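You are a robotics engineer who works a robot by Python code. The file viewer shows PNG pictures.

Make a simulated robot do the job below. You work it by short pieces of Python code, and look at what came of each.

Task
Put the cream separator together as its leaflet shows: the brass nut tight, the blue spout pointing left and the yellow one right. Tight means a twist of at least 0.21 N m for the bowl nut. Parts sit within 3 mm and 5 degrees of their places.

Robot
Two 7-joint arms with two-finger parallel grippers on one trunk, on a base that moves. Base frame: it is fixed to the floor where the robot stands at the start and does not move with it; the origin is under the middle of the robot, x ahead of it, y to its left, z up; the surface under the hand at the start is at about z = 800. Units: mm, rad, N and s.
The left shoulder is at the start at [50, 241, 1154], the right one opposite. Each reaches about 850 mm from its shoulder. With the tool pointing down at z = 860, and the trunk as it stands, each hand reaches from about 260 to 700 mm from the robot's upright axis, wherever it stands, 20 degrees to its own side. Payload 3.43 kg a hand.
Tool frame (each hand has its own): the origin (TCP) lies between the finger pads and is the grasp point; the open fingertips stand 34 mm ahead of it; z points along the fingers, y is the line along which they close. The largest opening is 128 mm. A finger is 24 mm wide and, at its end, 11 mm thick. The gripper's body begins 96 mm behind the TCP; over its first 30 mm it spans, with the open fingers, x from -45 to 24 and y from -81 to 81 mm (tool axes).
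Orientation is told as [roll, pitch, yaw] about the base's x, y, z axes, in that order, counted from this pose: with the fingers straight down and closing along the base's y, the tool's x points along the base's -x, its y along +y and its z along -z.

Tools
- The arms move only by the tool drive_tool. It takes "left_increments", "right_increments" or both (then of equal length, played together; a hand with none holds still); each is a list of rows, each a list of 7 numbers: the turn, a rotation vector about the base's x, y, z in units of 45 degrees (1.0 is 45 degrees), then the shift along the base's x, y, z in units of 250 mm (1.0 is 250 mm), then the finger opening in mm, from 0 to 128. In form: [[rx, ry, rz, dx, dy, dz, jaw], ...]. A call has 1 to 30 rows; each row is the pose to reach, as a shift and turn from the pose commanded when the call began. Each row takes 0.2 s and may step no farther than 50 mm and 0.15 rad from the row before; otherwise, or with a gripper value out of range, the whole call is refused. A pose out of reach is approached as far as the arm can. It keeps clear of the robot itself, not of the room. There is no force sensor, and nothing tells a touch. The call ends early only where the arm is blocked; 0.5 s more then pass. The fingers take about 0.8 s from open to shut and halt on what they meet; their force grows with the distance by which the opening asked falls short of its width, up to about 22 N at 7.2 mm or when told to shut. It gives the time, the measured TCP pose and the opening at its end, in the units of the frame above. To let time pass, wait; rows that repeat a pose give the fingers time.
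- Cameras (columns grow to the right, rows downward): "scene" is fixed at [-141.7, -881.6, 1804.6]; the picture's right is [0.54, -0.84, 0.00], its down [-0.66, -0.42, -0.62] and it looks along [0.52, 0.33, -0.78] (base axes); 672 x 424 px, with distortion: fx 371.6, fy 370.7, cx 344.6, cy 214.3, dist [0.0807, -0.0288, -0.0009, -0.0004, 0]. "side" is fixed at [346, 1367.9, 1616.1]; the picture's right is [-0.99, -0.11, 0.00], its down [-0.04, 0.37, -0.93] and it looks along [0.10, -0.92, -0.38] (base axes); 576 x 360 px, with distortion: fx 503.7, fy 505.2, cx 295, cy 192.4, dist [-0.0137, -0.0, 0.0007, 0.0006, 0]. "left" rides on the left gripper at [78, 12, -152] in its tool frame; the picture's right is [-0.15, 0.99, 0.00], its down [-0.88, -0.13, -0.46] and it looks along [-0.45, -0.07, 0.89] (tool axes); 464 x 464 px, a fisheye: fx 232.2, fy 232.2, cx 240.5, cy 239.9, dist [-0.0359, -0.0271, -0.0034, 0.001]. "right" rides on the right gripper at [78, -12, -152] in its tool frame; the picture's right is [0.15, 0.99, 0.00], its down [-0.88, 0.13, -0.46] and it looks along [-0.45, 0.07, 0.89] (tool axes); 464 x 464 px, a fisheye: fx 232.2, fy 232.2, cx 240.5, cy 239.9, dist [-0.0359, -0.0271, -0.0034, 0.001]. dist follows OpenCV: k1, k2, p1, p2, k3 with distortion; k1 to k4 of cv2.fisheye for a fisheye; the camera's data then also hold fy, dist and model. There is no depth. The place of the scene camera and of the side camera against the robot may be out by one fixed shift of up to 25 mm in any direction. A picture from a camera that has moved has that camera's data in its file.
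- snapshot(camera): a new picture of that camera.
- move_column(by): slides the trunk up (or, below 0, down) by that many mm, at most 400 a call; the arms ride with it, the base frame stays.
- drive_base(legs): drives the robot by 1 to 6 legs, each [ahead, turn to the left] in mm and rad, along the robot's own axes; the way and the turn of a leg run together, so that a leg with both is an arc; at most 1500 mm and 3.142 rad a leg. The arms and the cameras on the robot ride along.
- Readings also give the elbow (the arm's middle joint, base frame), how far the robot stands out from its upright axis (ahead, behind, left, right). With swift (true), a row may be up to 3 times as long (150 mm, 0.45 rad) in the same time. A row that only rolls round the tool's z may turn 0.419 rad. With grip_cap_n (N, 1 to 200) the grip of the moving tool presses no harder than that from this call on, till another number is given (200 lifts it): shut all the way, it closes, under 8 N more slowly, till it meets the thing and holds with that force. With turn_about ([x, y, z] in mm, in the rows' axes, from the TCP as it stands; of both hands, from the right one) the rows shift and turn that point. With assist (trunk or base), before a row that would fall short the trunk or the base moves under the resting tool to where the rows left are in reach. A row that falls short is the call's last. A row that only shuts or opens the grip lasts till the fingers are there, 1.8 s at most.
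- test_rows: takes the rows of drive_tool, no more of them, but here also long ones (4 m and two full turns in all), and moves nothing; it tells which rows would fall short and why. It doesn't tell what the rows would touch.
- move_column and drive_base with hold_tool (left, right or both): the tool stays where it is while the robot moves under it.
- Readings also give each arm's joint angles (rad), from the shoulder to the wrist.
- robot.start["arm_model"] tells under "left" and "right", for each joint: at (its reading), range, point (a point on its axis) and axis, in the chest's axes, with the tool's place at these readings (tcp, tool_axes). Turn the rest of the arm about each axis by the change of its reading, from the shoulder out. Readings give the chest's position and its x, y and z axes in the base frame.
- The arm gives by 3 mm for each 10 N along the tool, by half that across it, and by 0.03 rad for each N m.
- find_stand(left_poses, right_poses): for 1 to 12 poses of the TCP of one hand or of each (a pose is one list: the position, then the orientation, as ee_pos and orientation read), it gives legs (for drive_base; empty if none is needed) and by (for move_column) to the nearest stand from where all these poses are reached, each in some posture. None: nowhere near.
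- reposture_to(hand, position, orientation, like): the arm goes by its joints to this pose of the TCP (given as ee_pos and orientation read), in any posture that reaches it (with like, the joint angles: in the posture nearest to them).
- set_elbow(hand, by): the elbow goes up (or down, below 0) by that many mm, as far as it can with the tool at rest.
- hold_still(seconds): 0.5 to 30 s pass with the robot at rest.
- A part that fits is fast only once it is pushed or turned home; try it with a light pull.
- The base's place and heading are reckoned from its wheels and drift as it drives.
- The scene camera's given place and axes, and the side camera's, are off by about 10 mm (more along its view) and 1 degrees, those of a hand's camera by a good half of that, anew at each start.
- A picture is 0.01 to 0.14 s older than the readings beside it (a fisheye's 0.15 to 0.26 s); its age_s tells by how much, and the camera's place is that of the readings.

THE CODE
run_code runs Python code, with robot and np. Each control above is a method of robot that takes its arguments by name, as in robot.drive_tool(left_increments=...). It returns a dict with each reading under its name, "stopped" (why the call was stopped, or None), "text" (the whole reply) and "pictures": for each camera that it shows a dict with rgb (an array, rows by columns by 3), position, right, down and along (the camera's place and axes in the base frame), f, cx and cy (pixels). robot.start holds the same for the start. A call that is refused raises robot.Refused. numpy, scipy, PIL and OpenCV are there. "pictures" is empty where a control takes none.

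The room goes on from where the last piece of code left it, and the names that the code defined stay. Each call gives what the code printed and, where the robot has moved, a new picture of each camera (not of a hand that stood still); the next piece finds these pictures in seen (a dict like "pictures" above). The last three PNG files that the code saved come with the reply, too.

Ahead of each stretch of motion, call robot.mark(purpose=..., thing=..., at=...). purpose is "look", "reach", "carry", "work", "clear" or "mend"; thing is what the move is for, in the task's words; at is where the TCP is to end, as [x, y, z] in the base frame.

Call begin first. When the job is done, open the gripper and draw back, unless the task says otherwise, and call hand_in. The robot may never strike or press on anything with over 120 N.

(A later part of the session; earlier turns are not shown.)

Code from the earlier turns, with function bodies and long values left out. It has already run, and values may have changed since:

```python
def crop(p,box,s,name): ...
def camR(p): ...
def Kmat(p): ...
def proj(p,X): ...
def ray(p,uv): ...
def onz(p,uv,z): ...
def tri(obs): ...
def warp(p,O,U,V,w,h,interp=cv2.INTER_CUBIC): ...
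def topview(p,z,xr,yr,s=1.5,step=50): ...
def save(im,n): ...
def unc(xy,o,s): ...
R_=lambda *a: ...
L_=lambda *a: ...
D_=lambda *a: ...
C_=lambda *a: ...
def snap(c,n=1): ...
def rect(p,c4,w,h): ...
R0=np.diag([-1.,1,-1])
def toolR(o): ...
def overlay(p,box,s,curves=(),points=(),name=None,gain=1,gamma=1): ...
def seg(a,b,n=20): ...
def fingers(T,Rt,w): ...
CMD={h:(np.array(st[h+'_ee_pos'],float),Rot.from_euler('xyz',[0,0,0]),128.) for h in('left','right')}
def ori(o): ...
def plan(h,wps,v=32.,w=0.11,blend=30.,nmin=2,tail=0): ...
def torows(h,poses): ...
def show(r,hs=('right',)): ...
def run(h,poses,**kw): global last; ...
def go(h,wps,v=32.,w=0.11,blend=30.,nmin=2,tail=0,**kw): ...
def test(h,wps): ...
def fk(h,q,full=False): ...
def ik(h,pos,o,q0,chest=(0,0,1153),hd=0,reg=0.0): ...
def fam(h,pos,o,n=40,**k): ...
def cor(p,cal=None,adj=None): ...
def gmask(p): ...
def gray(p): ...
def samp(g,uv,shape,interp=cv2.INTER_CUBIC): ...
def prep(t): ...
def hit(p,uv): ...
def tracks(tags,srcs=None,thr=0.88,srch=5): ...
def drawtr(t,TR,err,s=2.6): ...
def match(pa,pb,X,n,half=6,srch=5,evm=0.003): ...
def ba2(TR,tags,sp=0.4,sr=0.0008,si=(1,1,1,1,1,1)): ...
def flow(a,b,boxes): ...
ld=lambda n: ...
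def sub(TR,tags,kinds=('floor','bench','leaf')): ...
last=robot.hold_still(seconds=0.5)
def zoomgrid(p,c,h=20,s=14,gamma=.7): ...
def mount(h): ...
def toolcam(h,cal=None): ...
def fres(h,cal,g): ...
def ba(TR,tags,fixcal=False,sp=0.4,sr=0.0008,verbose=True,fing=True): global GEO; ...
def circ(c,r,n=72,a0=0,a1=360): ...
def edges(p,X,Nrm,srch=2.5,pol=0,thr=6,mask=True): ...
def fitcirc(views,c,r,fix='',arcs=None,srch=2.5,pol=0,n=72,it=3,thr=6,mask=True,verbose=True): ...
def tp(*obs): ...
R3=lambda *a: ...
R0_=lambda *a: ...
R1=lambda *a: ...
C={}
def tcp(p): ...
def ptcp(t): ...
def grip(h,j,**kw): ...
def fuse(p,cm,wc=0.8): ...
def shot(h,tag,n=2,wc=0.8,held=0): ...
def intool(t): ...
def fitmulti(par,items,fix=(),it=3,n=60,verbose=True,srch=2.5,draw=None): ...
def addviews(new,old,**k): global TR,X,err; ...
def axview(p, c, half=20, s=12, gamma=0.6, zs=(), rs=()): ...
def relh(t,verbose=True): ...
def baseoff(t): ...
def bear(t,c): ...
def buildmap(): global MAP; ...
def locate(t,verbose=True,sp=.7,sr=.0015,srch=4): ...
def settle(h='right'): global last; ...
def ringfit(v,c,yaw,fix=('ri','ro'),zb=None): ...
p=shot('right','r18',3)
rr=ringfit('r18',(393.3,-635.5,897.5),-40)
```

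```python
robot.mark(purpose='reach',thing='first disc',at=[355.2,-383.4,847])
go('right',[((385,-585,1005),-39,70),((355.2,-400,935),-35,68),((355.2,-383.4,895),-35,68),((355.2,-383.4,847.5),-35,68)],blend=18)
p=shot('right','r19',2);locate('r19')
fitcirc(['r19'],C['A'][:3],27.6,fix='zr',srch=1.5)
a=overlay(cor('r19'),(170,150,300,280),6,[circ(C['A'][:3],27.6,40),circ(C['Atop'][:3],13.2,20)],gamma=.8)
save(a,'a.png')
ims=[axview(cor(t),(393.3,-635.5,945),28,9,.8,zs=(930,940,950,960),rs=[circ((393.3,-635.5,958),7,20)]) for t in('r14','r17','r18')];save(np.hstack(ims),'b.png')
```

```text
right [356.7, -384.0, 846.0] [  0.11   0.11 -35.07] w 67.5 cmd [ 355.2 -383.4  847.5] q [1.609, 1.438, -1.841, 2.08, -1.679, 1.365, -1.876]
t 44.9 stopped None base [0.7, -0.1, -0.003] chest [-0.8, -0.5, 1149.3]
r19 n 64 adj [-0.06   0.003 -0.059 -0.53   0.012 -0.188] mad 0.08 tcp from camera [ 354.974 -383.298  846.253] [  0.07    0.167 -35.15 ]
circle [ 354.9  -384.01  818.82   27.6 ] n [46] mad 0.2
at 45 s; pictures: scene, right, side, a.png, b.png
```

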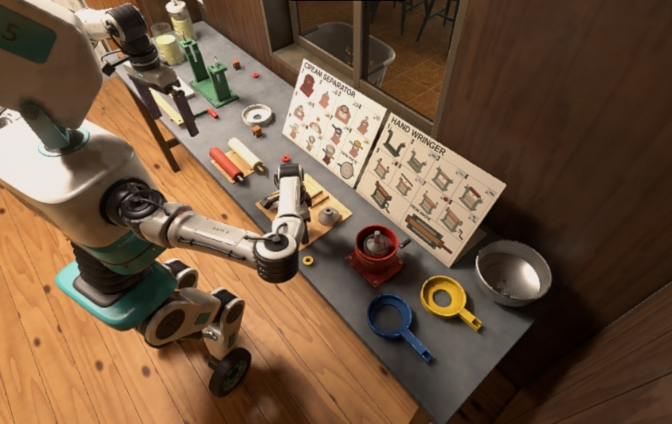

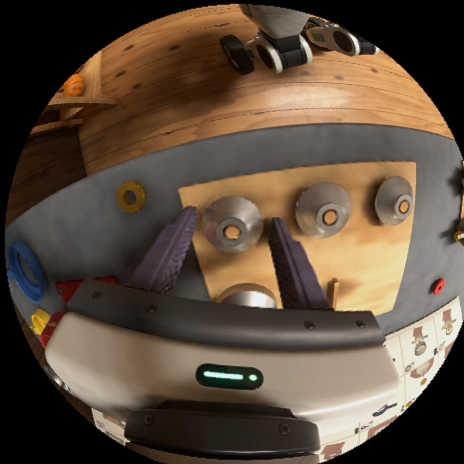

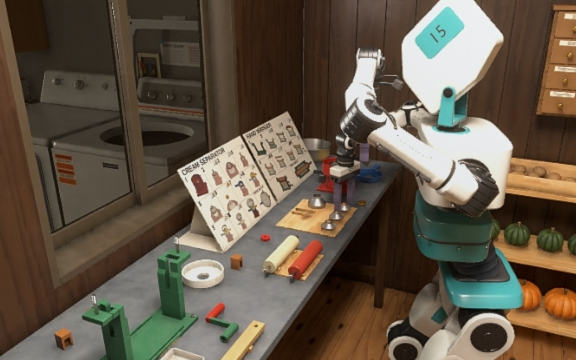

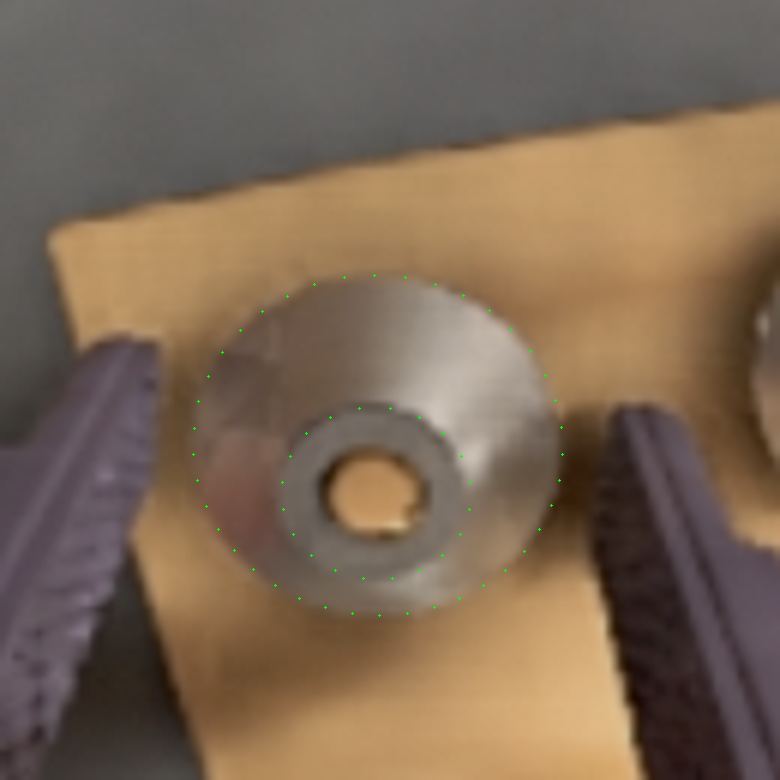

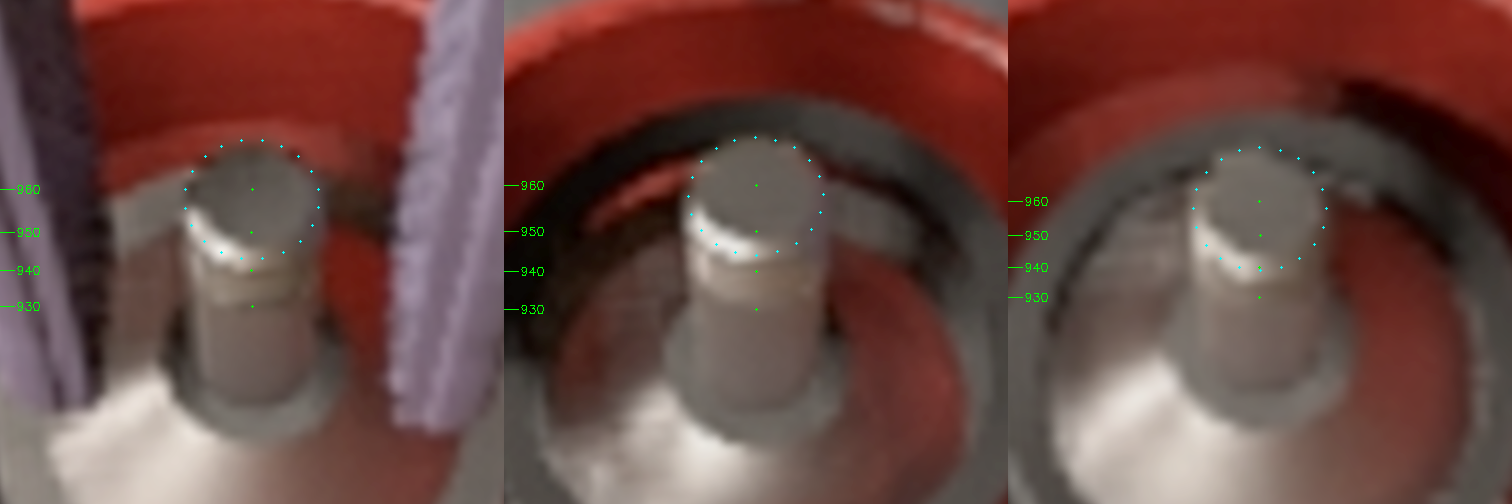

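```python
ST=np.array([393.3,-635.5])
def discfit(t):
    q=intool(t)
    a=fitcirc([q],(0,0,-28),27.6,fix='r',arcs=[(110,250)],srch=2,verbose=False)
    it=[(q,'zr','rr',(110,240),0),(q,'zr','rr',(-60,50),0)]
    a=fitmulti(dict(x=0,y=0,zr=-28,rr=27.6),it,fix=('rr',),srch=2)
    b=fitcirc([q],(a['x'],a['y'],a['zr']+15),13.3,fix='zr',srch=2)
    c=fitcirc([q],(b[0],b[1],b[2]),7.6,fix='z',srch=1.5)
    return a,b,c
def world(t,v):
    T,Rt=tcp(t);return T+Rt@R0@np.array(v[:3],float)
def carrydisc(tag):
    p0=CMD['right'][0]
    grip('right',0,grip_cap_n=12)
    assert 52<last['right_gripper_width']<58
    go('right',[((p0[0],p0[1],880),-35,0)],v=16) if False else None
    ps=plan('right',[((p0[0],p0[1],905),-35,0),((385,-560,1012),-38,0),((393.3,-635.3,1012),-40,0),((393.3,-635.3,981),-40,0)],blend=18)
    run('right',ps);settle()
    p=shot('right',tag,3,held=42);locate(tag)
    a,b,c=discfit(tag);w=world(tag,b);w2=world(tag,c);print('hole',w,w2,'off',w[:2]-ST)
    overlay(cor(tag),(180,170,290,280),8,[circ(world(tag,(a['x'],a['y'],a['zr'])),27.6,40),circ(w,13.3,20),circ((*ST,958),7,14)],name='a.png',gamma=.8)
    return (w[:2]+w2[:2])/2-ST
robot.mark(purpose='carry',thing='first disc',at=[393.3,-635.5,938])
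off=carrydisc('r20')
```

```text
right [356.6, -384.1, 846.0] [  0.11   0.   -35.18] w 53.2 cmd [ 355.2 -383.4  847.5] q [1.609, 1.44, -1.841, 2.08, -1.679, 1.365, -1.874]
t 46.3 stopped None base [0.7, -0.1, -0.003] chest [-0.8, -0.5, 1149.3]
right [393.1, -635.0, 980.9] [ -0.29   0.   -39.94] w 53.2 cmd [ 393.3 -635.3  981. ] q [1.747, 1.436, -1.564, 1.204, -1.616, 1.749, -2.683]
t 49.5 stopped None base [0.7, -0.1, -0.003] chest [-0.7, 1.2, 1152.4]
right [393.0, -634.9, 981.3] [ -0.17   0.   -39.94] w 53.2 cmd [ 393.3 -635.3  981. ] q [1.747, 1.436, -1.564, 1.204, -1.616, 1.749, -2.681]
t 50.0 stopped None base [0.7, -0.1, -0.003] chest [-0.7, 1.2, 1152.4]
r20 n 170 adj [ 0.048 -0.019  0.022 -0.12   0.13   0.718] mad 0.05 tcp from camera [ 392.963 -635.089  980.01 ] [ -0.115  -0.046 -39.94 ]
{'x': 0.59, 'y': 0.05, 'zr': -26.66, 'rr': 27.6} [(43, 0.03), (36, -0.02)] mad 0.14
circle [  0.02  -0.06 -11.66  13.3 ] n [63] mad 0.24
circle [ -0.42   0.02 -11.66   7.08] n [65] mad 0.34
hole [ 392.933 -635.169  968.349] [ 392.649 -634.828  968.349] off [-0.367  0.331]
at 50 s; pictures: scene, right, side, a.png
```

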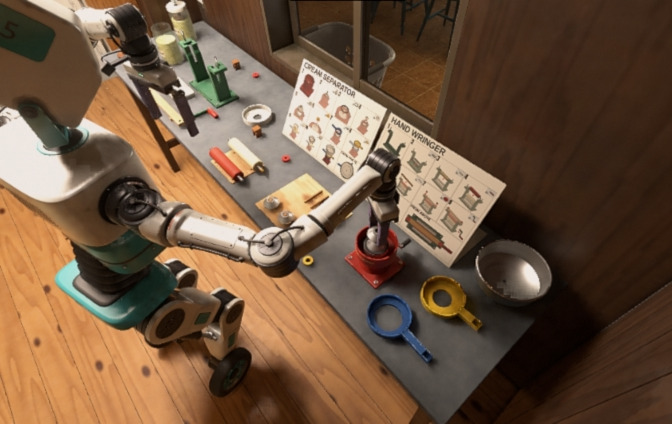

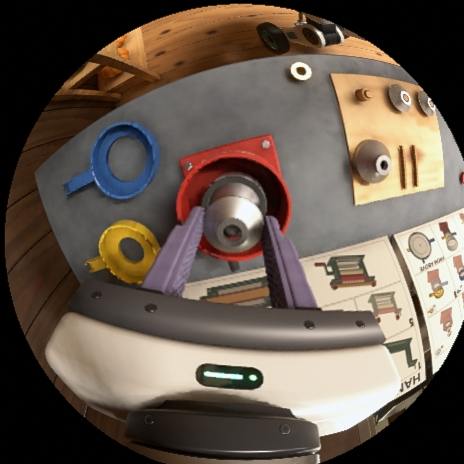

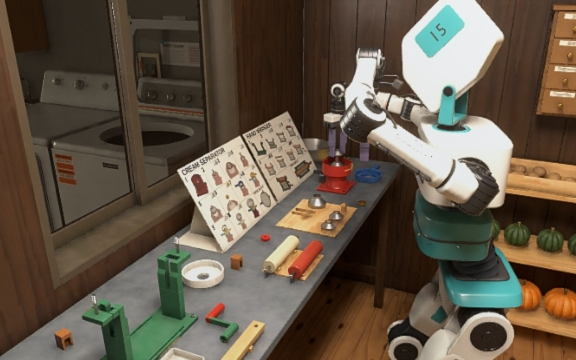

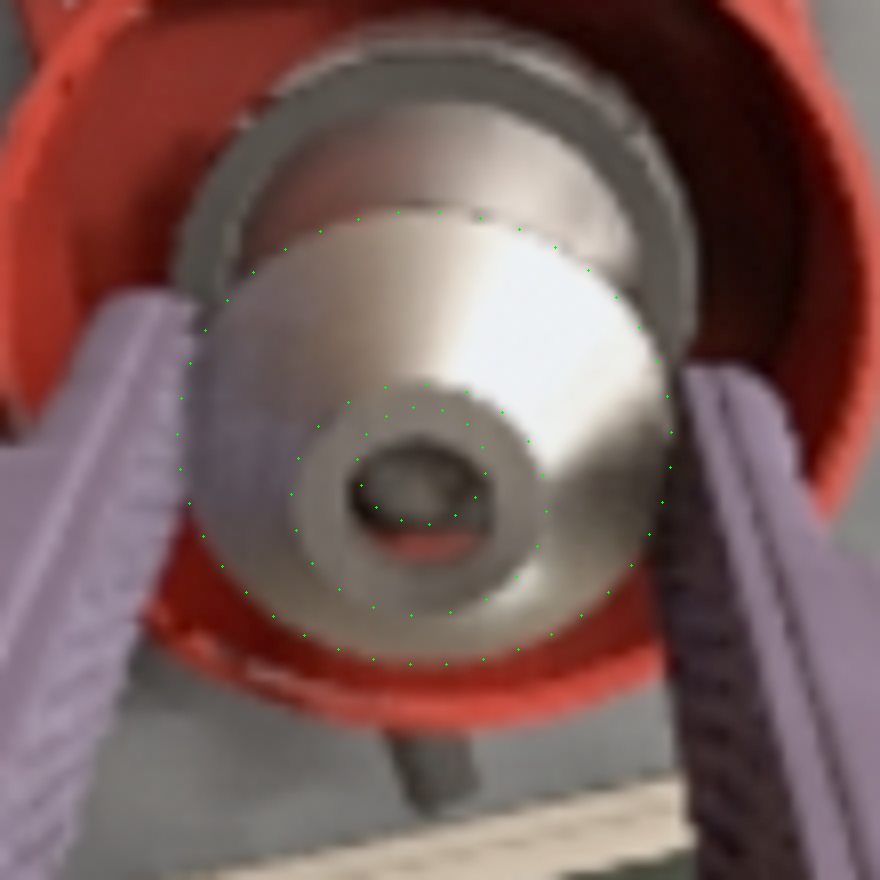

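```python
c=CMD['right'][0][:2]-off
go('right',[((*c,976),-40,0),((*c,962),-40,0)],v=6,blend=1)
p=shot('right','r21',2,held=42);locate('r21');a,b,c_=discfit('r21')
crop(p,(180,170,290,280),8,'a.png')
```

```text
right [394.3, -636.1, 961.7] [ -0.17  -0.11 -39.94] w 53.2 cmd [ 393.809 -635.802  962.   ] q [1.707, 1.44, -1.58, 1.204, -1.602, 1.695, -2.683]
t 51.6 stopped None base [0.7, -0.1, -0.003] chest [-0.8, 1.2, 1152.4]
r21 n 152 adj [-0.006 -0.045 -0.026 -0.685  0.84  -0.517] mad 0.04 tcp from camera [ 393.849 -636.656  962.125] [ -0.106  -0.049 -39.973]
{'x': 0.56, 'y': 0.01, 'zr': -26.57, 'rr': 27.6} [(43, 0.02), (36, 0.02)] mad 0.13
circle [ -0.01  -0.22 -11.57  13.3 ] n [59] mad 0.22
circle [  0.87  -0.07 -11.57   8.19] n [55] mad 0.34
at 52 s; pictures: scene, right, side, a.png
```

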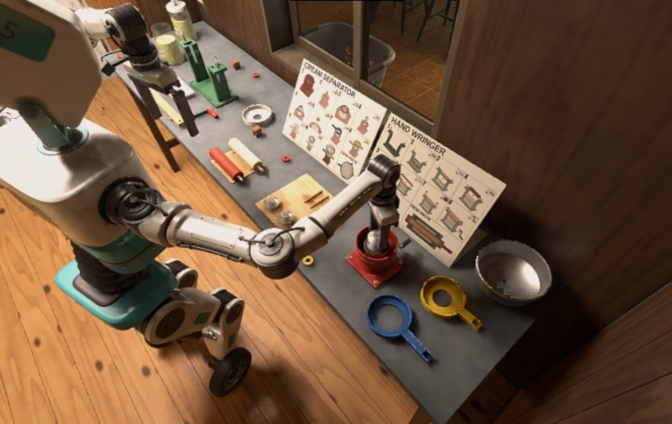

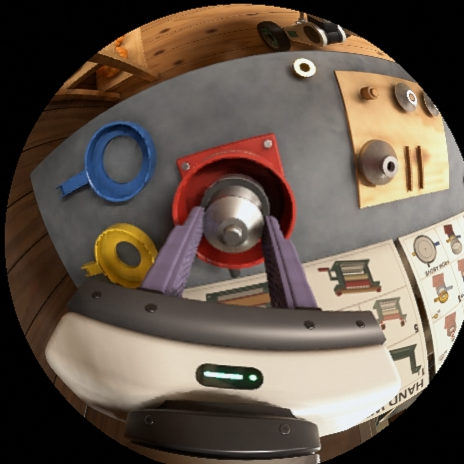

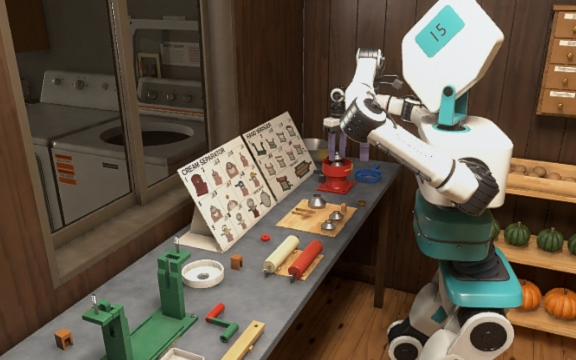

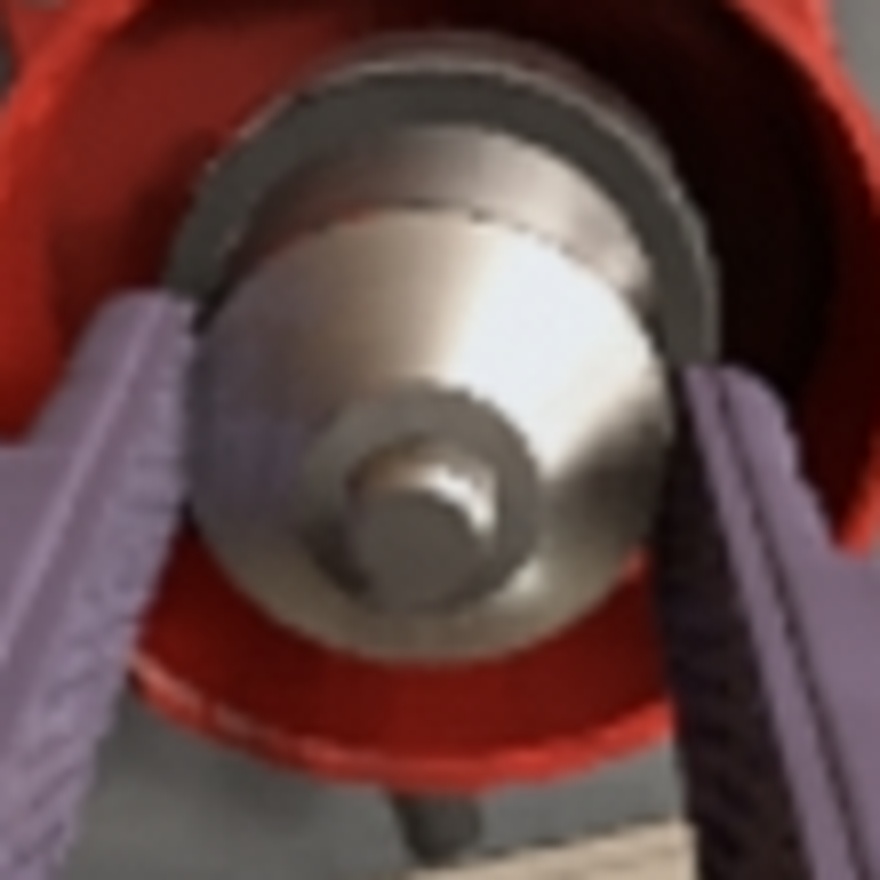

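```python
ST=np.array([393.6,-635.9])
go('right',[((393.5,-635.4,937.5),-40,0)],v=12)
robot.mark(purpose='clear',thing='first disc',at=[393.5,-635.4,1005])
grip('right',64)
go('right',[((393.5,-635.4,1005),-40,66)],v=30)
p=shot('right','r22',2);locate('r22')
d1=fitcirc(['r22'],(*ST,918),13.3,fix='xy',srch=2.5);d1r=fitcirc(['r22'],(*ST,903),27.6,fix='xy',srch=2.5)
overlay(cor('r22'),(180,140,300,260),8,[circ(d1[:3],d1[3],20),circ(d1r[:3],d1r[3],40)],name='a.png',gamma=.8)
```

```text
right [394.0, -635.7, 937.6] [ -0.17   0.   -39.94] w 53.2 cmd [ 393.5 -635.4  937.5] q [1.655, 1.45, -1.597, 1.22, -1.583, 1.627, -2.677]
t 52.9 stopped None base [0.7, -0.1, -0.003] chest [-0.8, 1.2, 1152.4]
right [394.1, -635.6, 937.8] [ -0.17  -0.11 -39.94] w 63.9 cmd [ 393.5 -635.4  937.5] q [1.655, 1.45, -1.597, 1.22, -1.583, 1.627, -2.677]
t 53.7 stopped None base [0.7, -0.1, -0.003] chest [-0.7, 1.2, 1152.4]
right [392.7, -634.4, 1005.0] [  0.23  -0.23 -39.99] w 66.2 cmd [ 393.5 -635.4 1005. ] q [1.763, 1.421, -1.497, 1.182, -1.644, 1.82, -2.691]
t 55.6 stopped None base [0.7, -0.1, -0.003] chest [-0.7, 1.2, 1152.4]
r22 n 194 adj [ 0.082 -0.046 -0.001 -0.907  0.117 -0.23 ] mad 0.05 tcp from camera [ 392.924 -635.535 1005.014] [  0.15   -0.236 -39.997]
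circle [ 393.6  -635.9   916.85   13.06] n [54] mad 0.3
circle [ 393.6  -635.9   903.14   27.76] n [57] mad 0.24
at 56 s; pictures: scene, right, side, a.png
```

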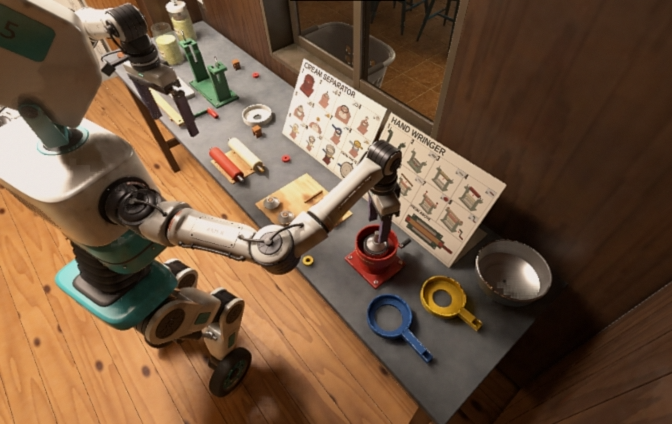

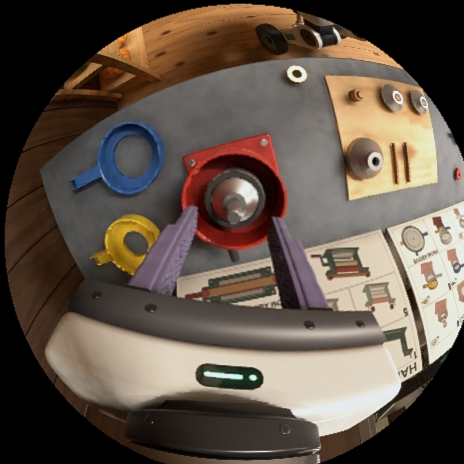

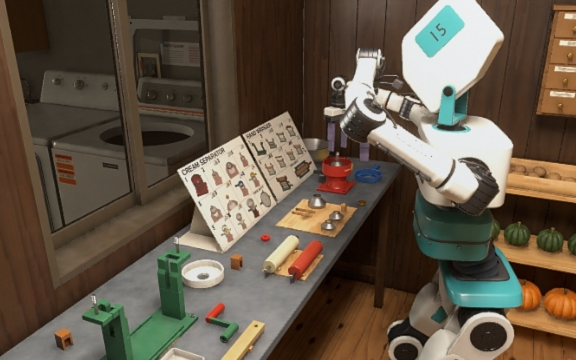

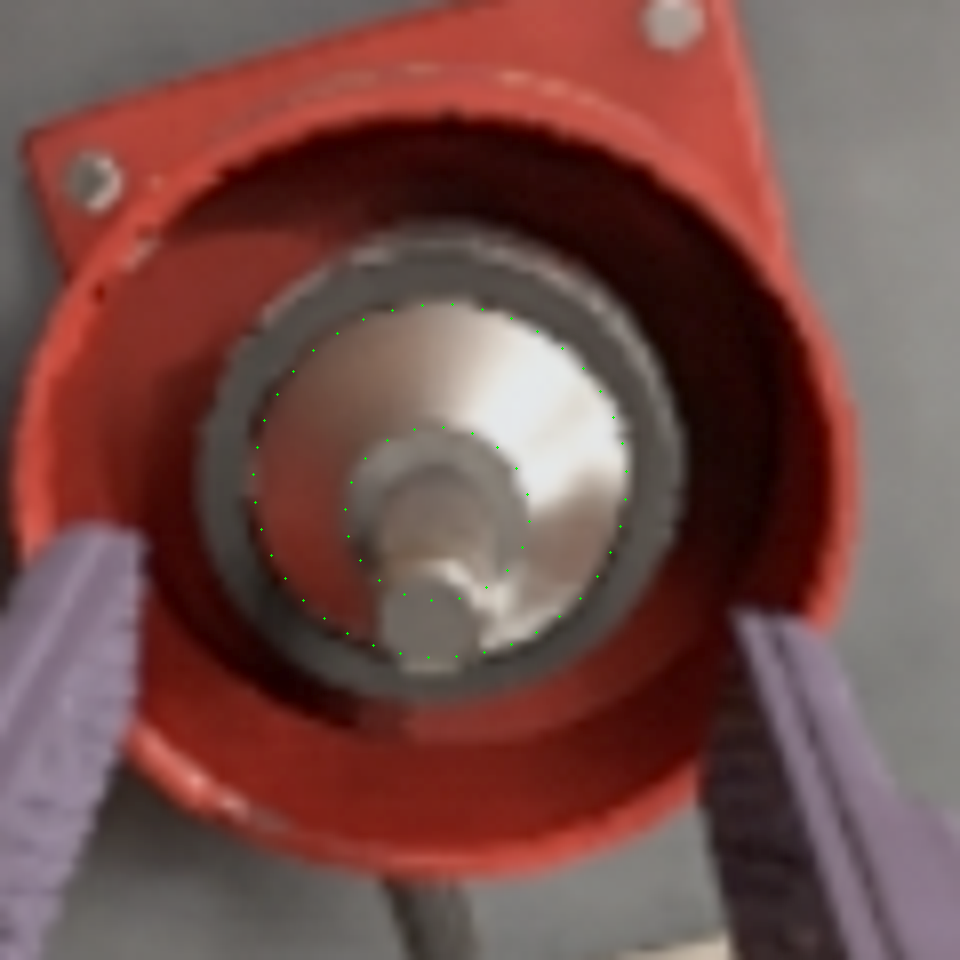

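```python
def reachdisc(k,name,tag):
    x,y=C[k][:2]
    robot.mark(purpose='reach',thing=name,at=[float(x),float(y),847])
    go('right',[((390,-585,1005),-39,68),((x,y-16,930),-35,68),((x,y,895),-35,68),((x,y,847.5),-35,68)],blend=18)
    p=shot('right',tag,2);locate(tag)
    f=fitcirc([intool(tag)],(0,0,-28),27.6,fix='zr',srch=2.5)
    return f
f=reachdisc('B','second disc','r23')
assert np.hypot(*f[:2])<2.5
robot.mark(purpose='carry',thing='second disc',at=[393.5,-635.7,938])
off=carrydisc('r24')
```

```text
right [378.2, -300.9, 848.0] [ -0.06   0.   -35.01] w 67.2 cmd [ 380.106 -301.95   847.5  ] q [1.463, 1.19, -1.695, 2.086, -1.716, 1.398, -1.62]
t 59.1 stopped None base [0.7, -0.1, -0.003] chest [-0.1, -0.0, 1155.0]
r23 n 54 adj [-0.167  0.049 -0.006  0.417  0.01  -0.066] mad 0.07 tcp from camera [ 378.466 -300.572  847.106] [ -0.135   0.159 -35.129]
circle [  1.93  -0.15 -28.    27.6 ] n [60] mad 0.23
right [378.2, -300.9, 847.8] [ -0.06   0.   -35.01] w 53.5 cmd [ 380.106 -301.95   847.5  ] q [1.463, 1.19, -1.695, 2.086, -1.717, 1.396, -1.62]
t 60.6 stopped None base [0.7, -0.1, -0.003] chest [-0.1, -0.0, 1155.0]
right [393.0, -634.3, 982.5] [  0.    -0.17 -39.94] w 53.5 cmd [ 393.3 -635.3  981. ] q [1.677, 1.438, -1.484, 1.208, -1.628, 1.754, -2.679]
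t 64.3 stopped None base [0.7, -0.1, -0.003] chest [-0.2, -0.0, 1155.0]
right [393.1, -634.2, 982.5] [  0.    -0.17 -39.94] w 53.5 cmd [ 393.3 -635.3  981. ] q [1.677, 1.438, -1.482, 1.208, -1.628, 1.754, -2.679]
t 64.8 stopped None base [0.7, -0.1, -0.003] chest [-0.1, -0.0, 1155.0]
r24 n 168 adj [ 0.064 -0.045 -0.017 -0.101  0.11   0.023] mad 0.05 tcp from camera [ 393.226 -634.601  981.467] [  0.046  -0.169 -40.05 ]
{'x': 1.62, 'y': -0.0, 'zr': -25.96, 'rr': 27.6} [(40, -0.04), (36, 0.01)] mad 0.17
circle [  1.09   0.01 -10.96  13.3 ] n [61] mad 0.21
circle [  0.52  -0.09 -10.96   7.01] n [69] mad 0.21
hole [ 394.095 -635.308  970.511] [ 393.598 -635.016  970.509] off [0.495 0.592]
at 65 s; pictures: scene, right, side, a.png
```

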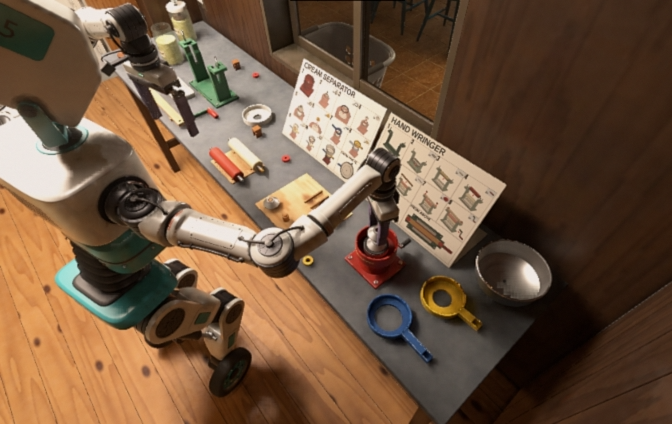

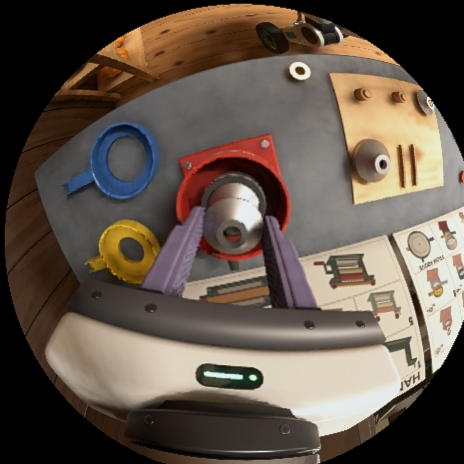

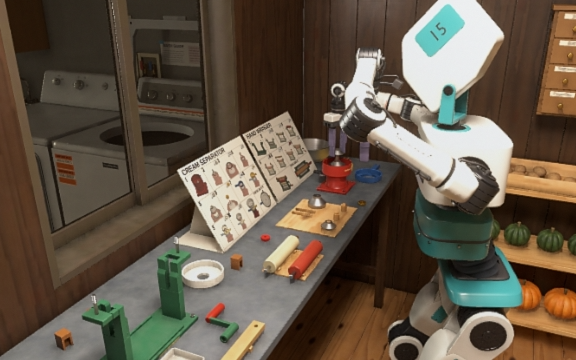

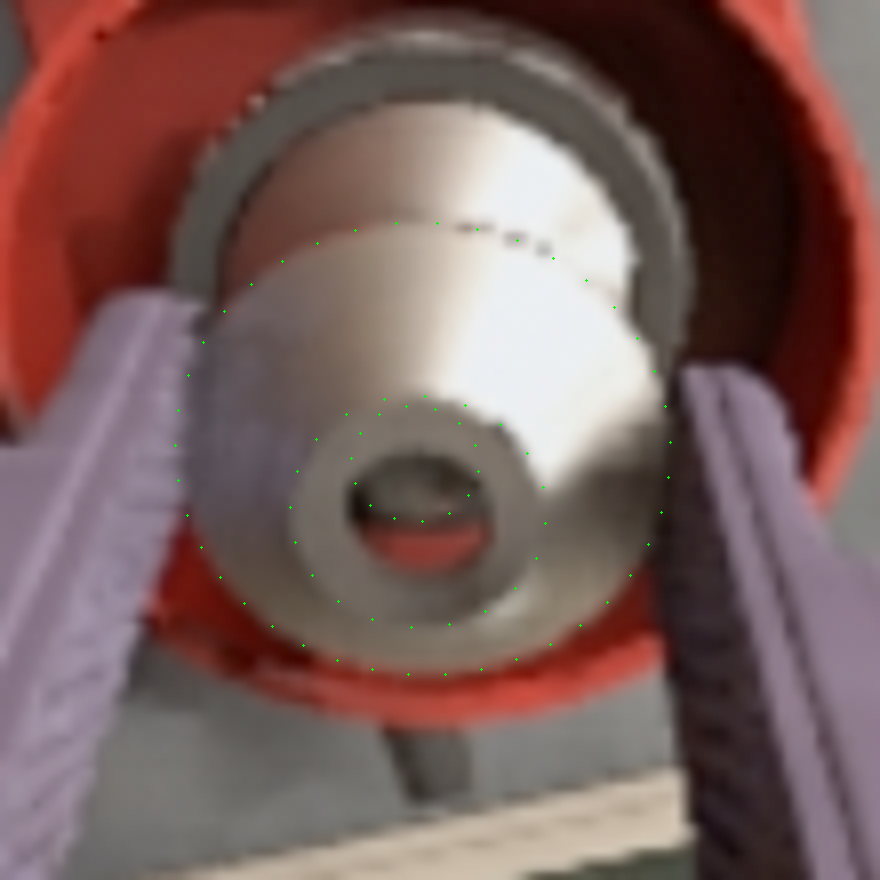

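```python
def placedisc(off,name,tag,z):
    c=CMD['right'][0][:2]-off
    ps=plan('right',[((*c,976),-40,0),((*c,964),-40,0)],v=6,blend=1)[:-1]
    zs=np.linspace(ps[-1][0][2],z,5)[1:];ps+=[(np.array([*c,q]),ori(-40),0.) for q in zs[:3]]+[(np.array([*c,z+1.5]),ori(-40),0.),(np.array([*c,z]),ori(-40),0.)]
    run('right',ps)
    p=shot('right',tag,2,held=42);a,b,c_=discfit(tag);crop(p,(180,170,290,280),7,'a.png')
    assert abs(a['zr']+26.5)<2.5 and abs(last['right_ee_pos'][2]-z)<3
    robot.mark(purpose='clear',thing=name,at=[float(c[0]),float(c[1]),1005])
    grip('right',64)
    go('right',[((*c,1005),-40,66)],v=30)
    p=shot('right',tag+'b',2);locate(tag+'b')
    d1=fitcirc([tag+'b'],(*ST,z-16),13.3,fix='xy',srch=2.5);d1r=fitcirc([tag+'b'],(*ST,z-31),27.6,fix='xy',srch=2.5)
    overlay(cor(tag+'b'),(180,140,300,260),7,[circ(d1[:3],d1[3],20),circ(d1r[:3],d1r[3],40)],name='b.png',gamma=.8)
placedisc(off,'second disc','r25',937.5)
```

```text
right [392.4, -636.6, 940.1] [  0.11  -0.17 -39.94] w 53.1 cmd [ 393.053 -636.038  937.5  ] q [1.583, 1.456, -1.518, 1.22, -1.592, 1.628, -2.679]
t 66.8 stopped None base [0.7, -0.1, -0.003] chest [-1.2, 0.0, 1156.3]
{'x': 1.58, 'y': 0.87, 'zr': -38.11, 'rr': 27.6} [(38, 0.01), (9, -0.26)] mad 0.18
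circle [  1.89   2.7  -23.11  13.3 ] n [31] mad 0.43
circle [  3.25   1.06 -23.11   6.5 ] n [26] mad 0.31
Traceback (most recent call last):
  File "code48", line 15, in <module>
    placedisc(off,'second disc','r25',937.5)
    ~~~~~~~~~^^^^^^^^^^^^^^^^^^^^^^^^^^^^^^^
  File "code48", line 8, in placedisc
    assert abs(a['zr']+26.5)<2.5 and abs(last['right_ee_pos'][2]-z)<3
           ^^^^^^^^^^^^^^^^^^^^^^^^^^^^^^^^^^^^^^^^^^^^^^^^^^^^^^^^^^
AssertionError
at 67 s; pictures: scene, right, side, a.png
```

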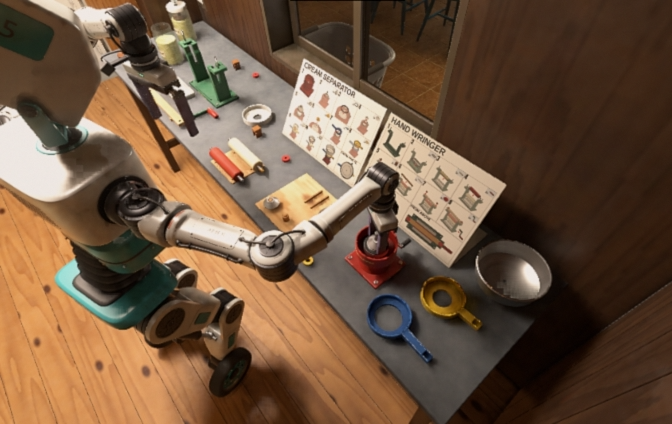

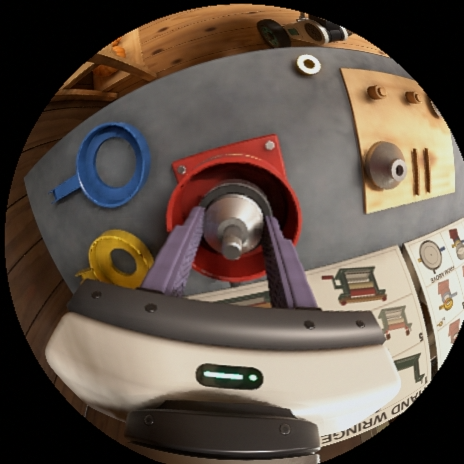

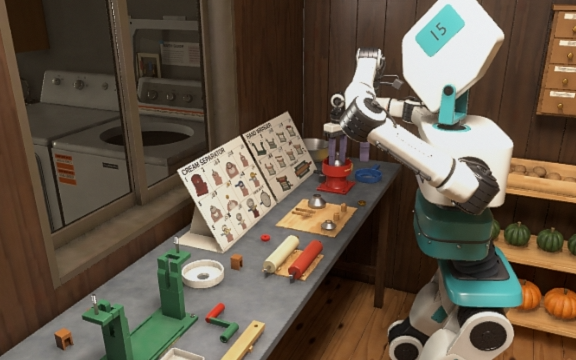

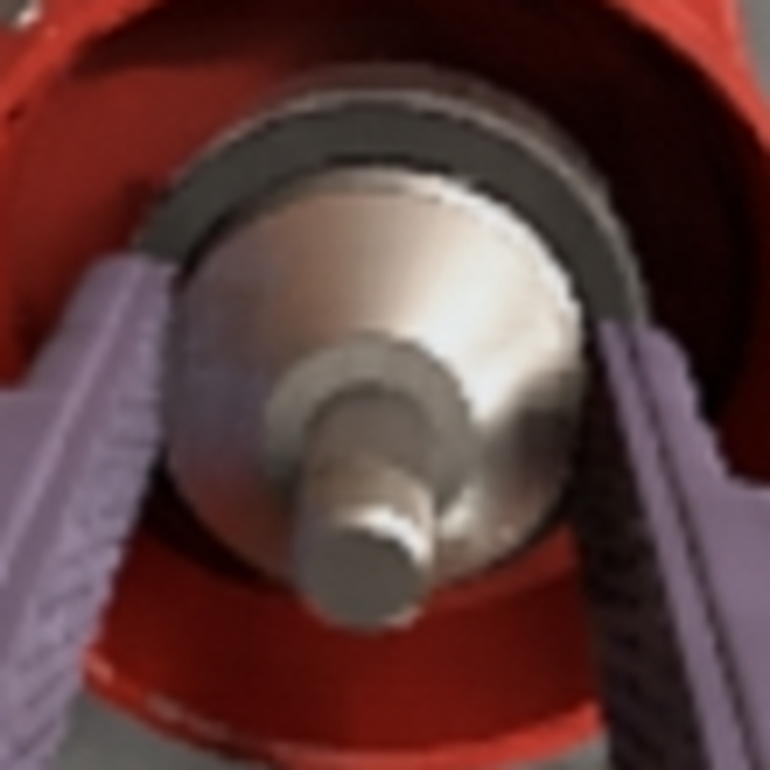

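```python
def leavedisc(name,tag,z):
    c=CMD['right'][0][:2]
    robot.mark(purpose='clear',thing=name,at=[float(c[0]),float(c[1]),1005])
    run('right',[(np.array([*c,z]),ori(-40),64.),(np.array([*c,z+.5]),ori(-40),64.),(np.array([*c,z+1]),ori(-40),64.)]+[(np.array([*c,q]),ori(-40),65.) for q in (z+8,z+28,z+50,1001,1005)])
    p=shot('right',tag,2);locate(tag)
    overlay(cor(tag),(180,140,300,260),7,[circ((*ST,z-18),13.3,20)],name='b.png',gamma=.8)
leavedisc('second disc','r25b',940)
fitcirc(['r25b'],(*ST,921),13.3,fix='xy',srch=2.5,arcs=[(50,230)])
f=reachdisc('C','third disc','r26')
assert np.hypot(*f[:2])<3
robot.mark(purpose='carry',thing='third disc',at=[393.5,-635.7,944])
off=carrydisc('r27')
```

```text
right [393.9, -635.6, 1005.8] [  0.11  -0.06 -39.99] w 65.2 cmd [ 393.053 -636.038 1005.   ] q [1.693, 1.414, -1.419, 1.169, -1.66, 1.829, -2.697]
t 69.0 stopped None base [0.7, -0.1, -0.003] chest [-0.1, -0.1, 1154.9]
r25b n 190 adj [-0.001 -0.015 -0.047 -0.184  0.393 -0.007] mad 0.05 tcp from camera [ 393.548 -636.387 1005.394] [  0.122  -0.008 -40.116]
circle [ 393.6  -635.9   920.76   12.4 ] n [72] mad 0.24
right [405.5, -220.4, 847.1] [ -0.11  -0.11 -35.29] w 68.4 cmd [ 404.969 -220.204  847.5  ] q [1.477, 0.916, -1.691, 2.004, -1.709, 1.421, -1.426]
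t 73.0 stopped None base [0.7, -0.1, -0.003] chest [-0.1, -0.1, 1153.4]
r26 n 34 adj [ 0.035  0.119  0.011  0.765  2.13  -2.342] mad 0.1 tcp from camera [ 405.786 -220.102  849.931] [ -0.197  -0.117 -35.276]
circle [ -2.58  -1.   -28.    27.6 ] n [62] mad 0.56
right [405.4, -220.5, 847.0] [  0.    -0.23 -34.78] w 53.1 cmd [ 404.969 -220.204  847.5  ] q [1.477, 0.916, -1.691, 2.004, -1.709, 1.419, -1.433]
t 74.1 stopped None base [0.7, -0.1, -0.003] chest [-0.2, -0.1, 1153.4]
right [393.6, -636.1, 981.4] [  0.23   0.   -40.11] w 53.1 cmd [ 393.3 -635.3  981. ] q [1.676, 1.435, -1.484, 1.194, -1.625, 1.752, -2.684]
t 78.3 stopped None base [0.7, -0.1, -0.003] chest [0.4, -0.3, 1155.9]
right [393.3, -636.0, 981.4] [  0.23   0.   -40.22] w 53.1 cmd [ 393.3 -635.3  981. ] q [1.676, 1.435, -1.484, 1.196, -1.625, 1.752, -2.684]
t 78.8 stopped None base [0.7, -0.1, -0.003] chest [0.4, -0.3, 1155.9]
r27 n 165 adj [-0.016 -0.038 -0.056 -0.38   0.229  0.307] mad 0.05 tcp from camera [ 393.445 -635.866  980.54 ] [  0.184   0.012 -40.198]
{'x': 0.0, 'y': 0.07, 'zr': -26.16, 'rr': 27.6} [(38, -0.04), (36, 0.01)] mad 0.21
circle [ -0.52  -0.11 -11.16  13.3 ] n [59] mad 0.28
circle [ -0.01   0.05 -11.16   7.86] n [62] mad 0.26
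hole [ 392.994 -635.585  969.382] [ 393.493 -635.79   969.383] off [-0.606  0.315]
at 79 s; pictures: scene, right, side, b.png, a.png
```

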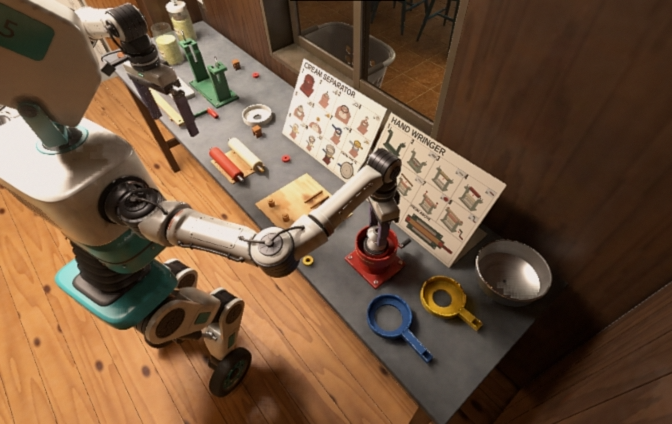

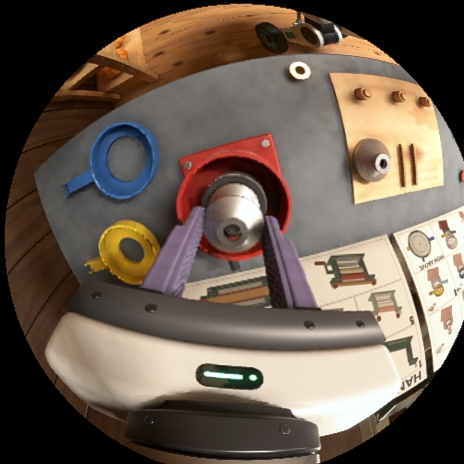

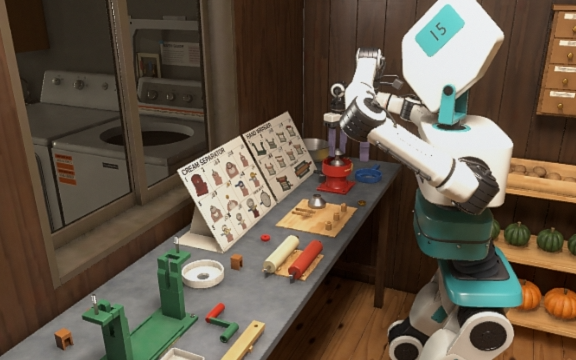

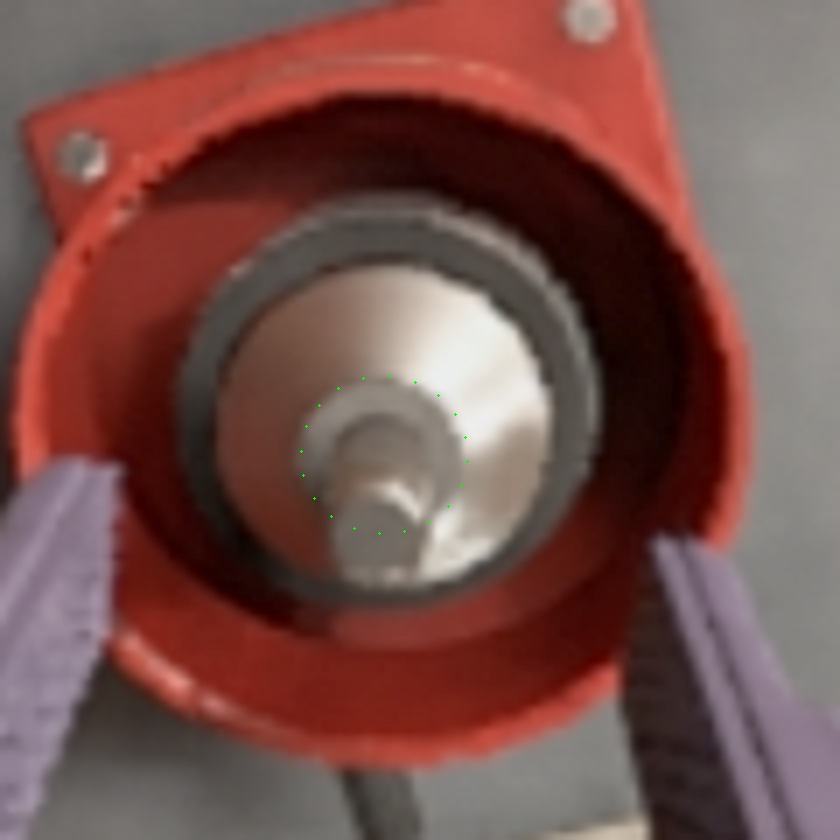

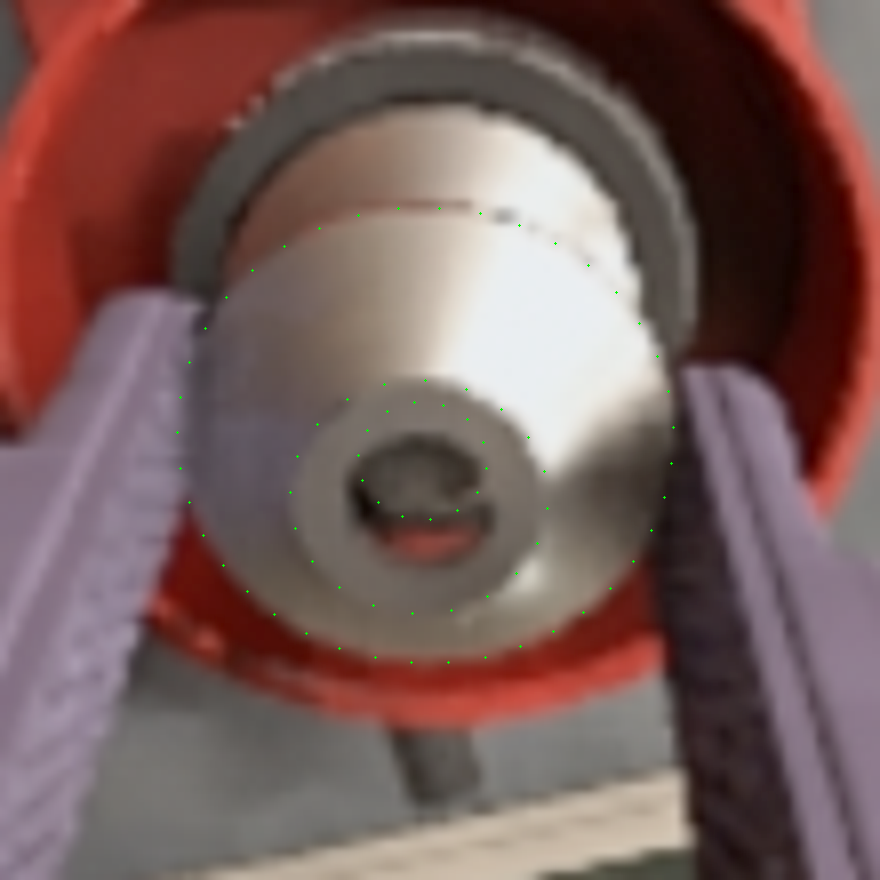

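```python
c=CMD['right'][0][:2]-off*.7;z=944.5
ps=plan('right',[((*c,976),-40,0),((*c,964),-40,0)],v=6,blend=1)[:-1]
ps+=[(np.array([*c,q]),ori(-40),0.) for q in (958,951,z+1.5,z)]
run('right',ps)
p=shot('right','r28',2,held=42);crop(p,(180,170,290,280),6,'a.png')
assert abs(last['right_ee_pos'][2]-z)<3
q=intool('r28');b=fitcirc([q],(0,0,-11.2),13.3,fix='zr',srch=1.5,arcs=[(90,270)]);assert np.hypot(b[0],b[1])<1.5
leavedisc('third disc','r28b',z)
fitcirc(['r28b'],(*ST,925),13.3,fix='xy',srch=2.5,arcs=[(50,230)])
vs=['r1','r3b','r4','r6','r10','r15','r16']
C['hoodtop']=fitcirc(vs,(459.9,-421.2,848),16.4,srch=1.5);C['hoodhole']=fitcirc(['r6','r10','r7','r18'],(459.9,-421.2,848),7.6,srch=1.5,fix='z')
hc=C['hoodtop'][:2]
cs=[circ((*hc,C['hoodtop'][2]),C['hoodtop'][3],24),circ((*hc,840),C['hoodtop'][3],24),circ((*hc,814),35,40),circ((*hc,804),35,40)]
save(np.hstack([axview(cor(t),(*hc,825),45,6,.8,zs=(800,810,820,830,840,850),rs=cs) for t in('r4','r16','r15')]),'c.png')
```

```text
right [393.0, -635.2, 946.0] [  0.23  -0.06 -40.16] w 53.1 cmd [ 393.55  -635.449  944.5  ] q [1.597, 1.452, -1.513, 1.218, -1.593, 1.649, -2.676]
t 80.7 stopped None base [0.7, -0.1, -0.003] chest [0.3, -0.2, 1155.9]
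circle [  0.05   0.31 -11.2   13.3 ] n [60] mad 0.24
right [392.0, -635.2, 1005.7] [  0.11  -0.06 -40.16] w 65.4 cmd [ 393.55  -635.449 1005.   ] q [1.7, 1.414, -1.424, 1.171, -1.658, 1.829, -2.693]
t 83.2 stopped None base [0.7, -0.1, -0.003] chest [0.4, -0.4, 1155.9]
r28b n 189 adj [-0.015 -0.057 -0.119 -0.986  0.899 -0.004] mad 0.05 tcp from camera [ 393.122 -636.101 1005.45 ] [  0.181  -0.012 -40.222]
circle [ 393.6  -635.9   927.57   12.94] n [72] mad 0.22
circle [ 460.63 -420.77  846.59   15.53] n [54, 45, 72, 72, 71, 13, 23] mad 0.14
circle [ 460.1  -421.19  848.      7.43] n [72, 72, 72, 72] mad 0.1
at 83 s; pictures: scene, right, side, a.png, b.png, c.png
```

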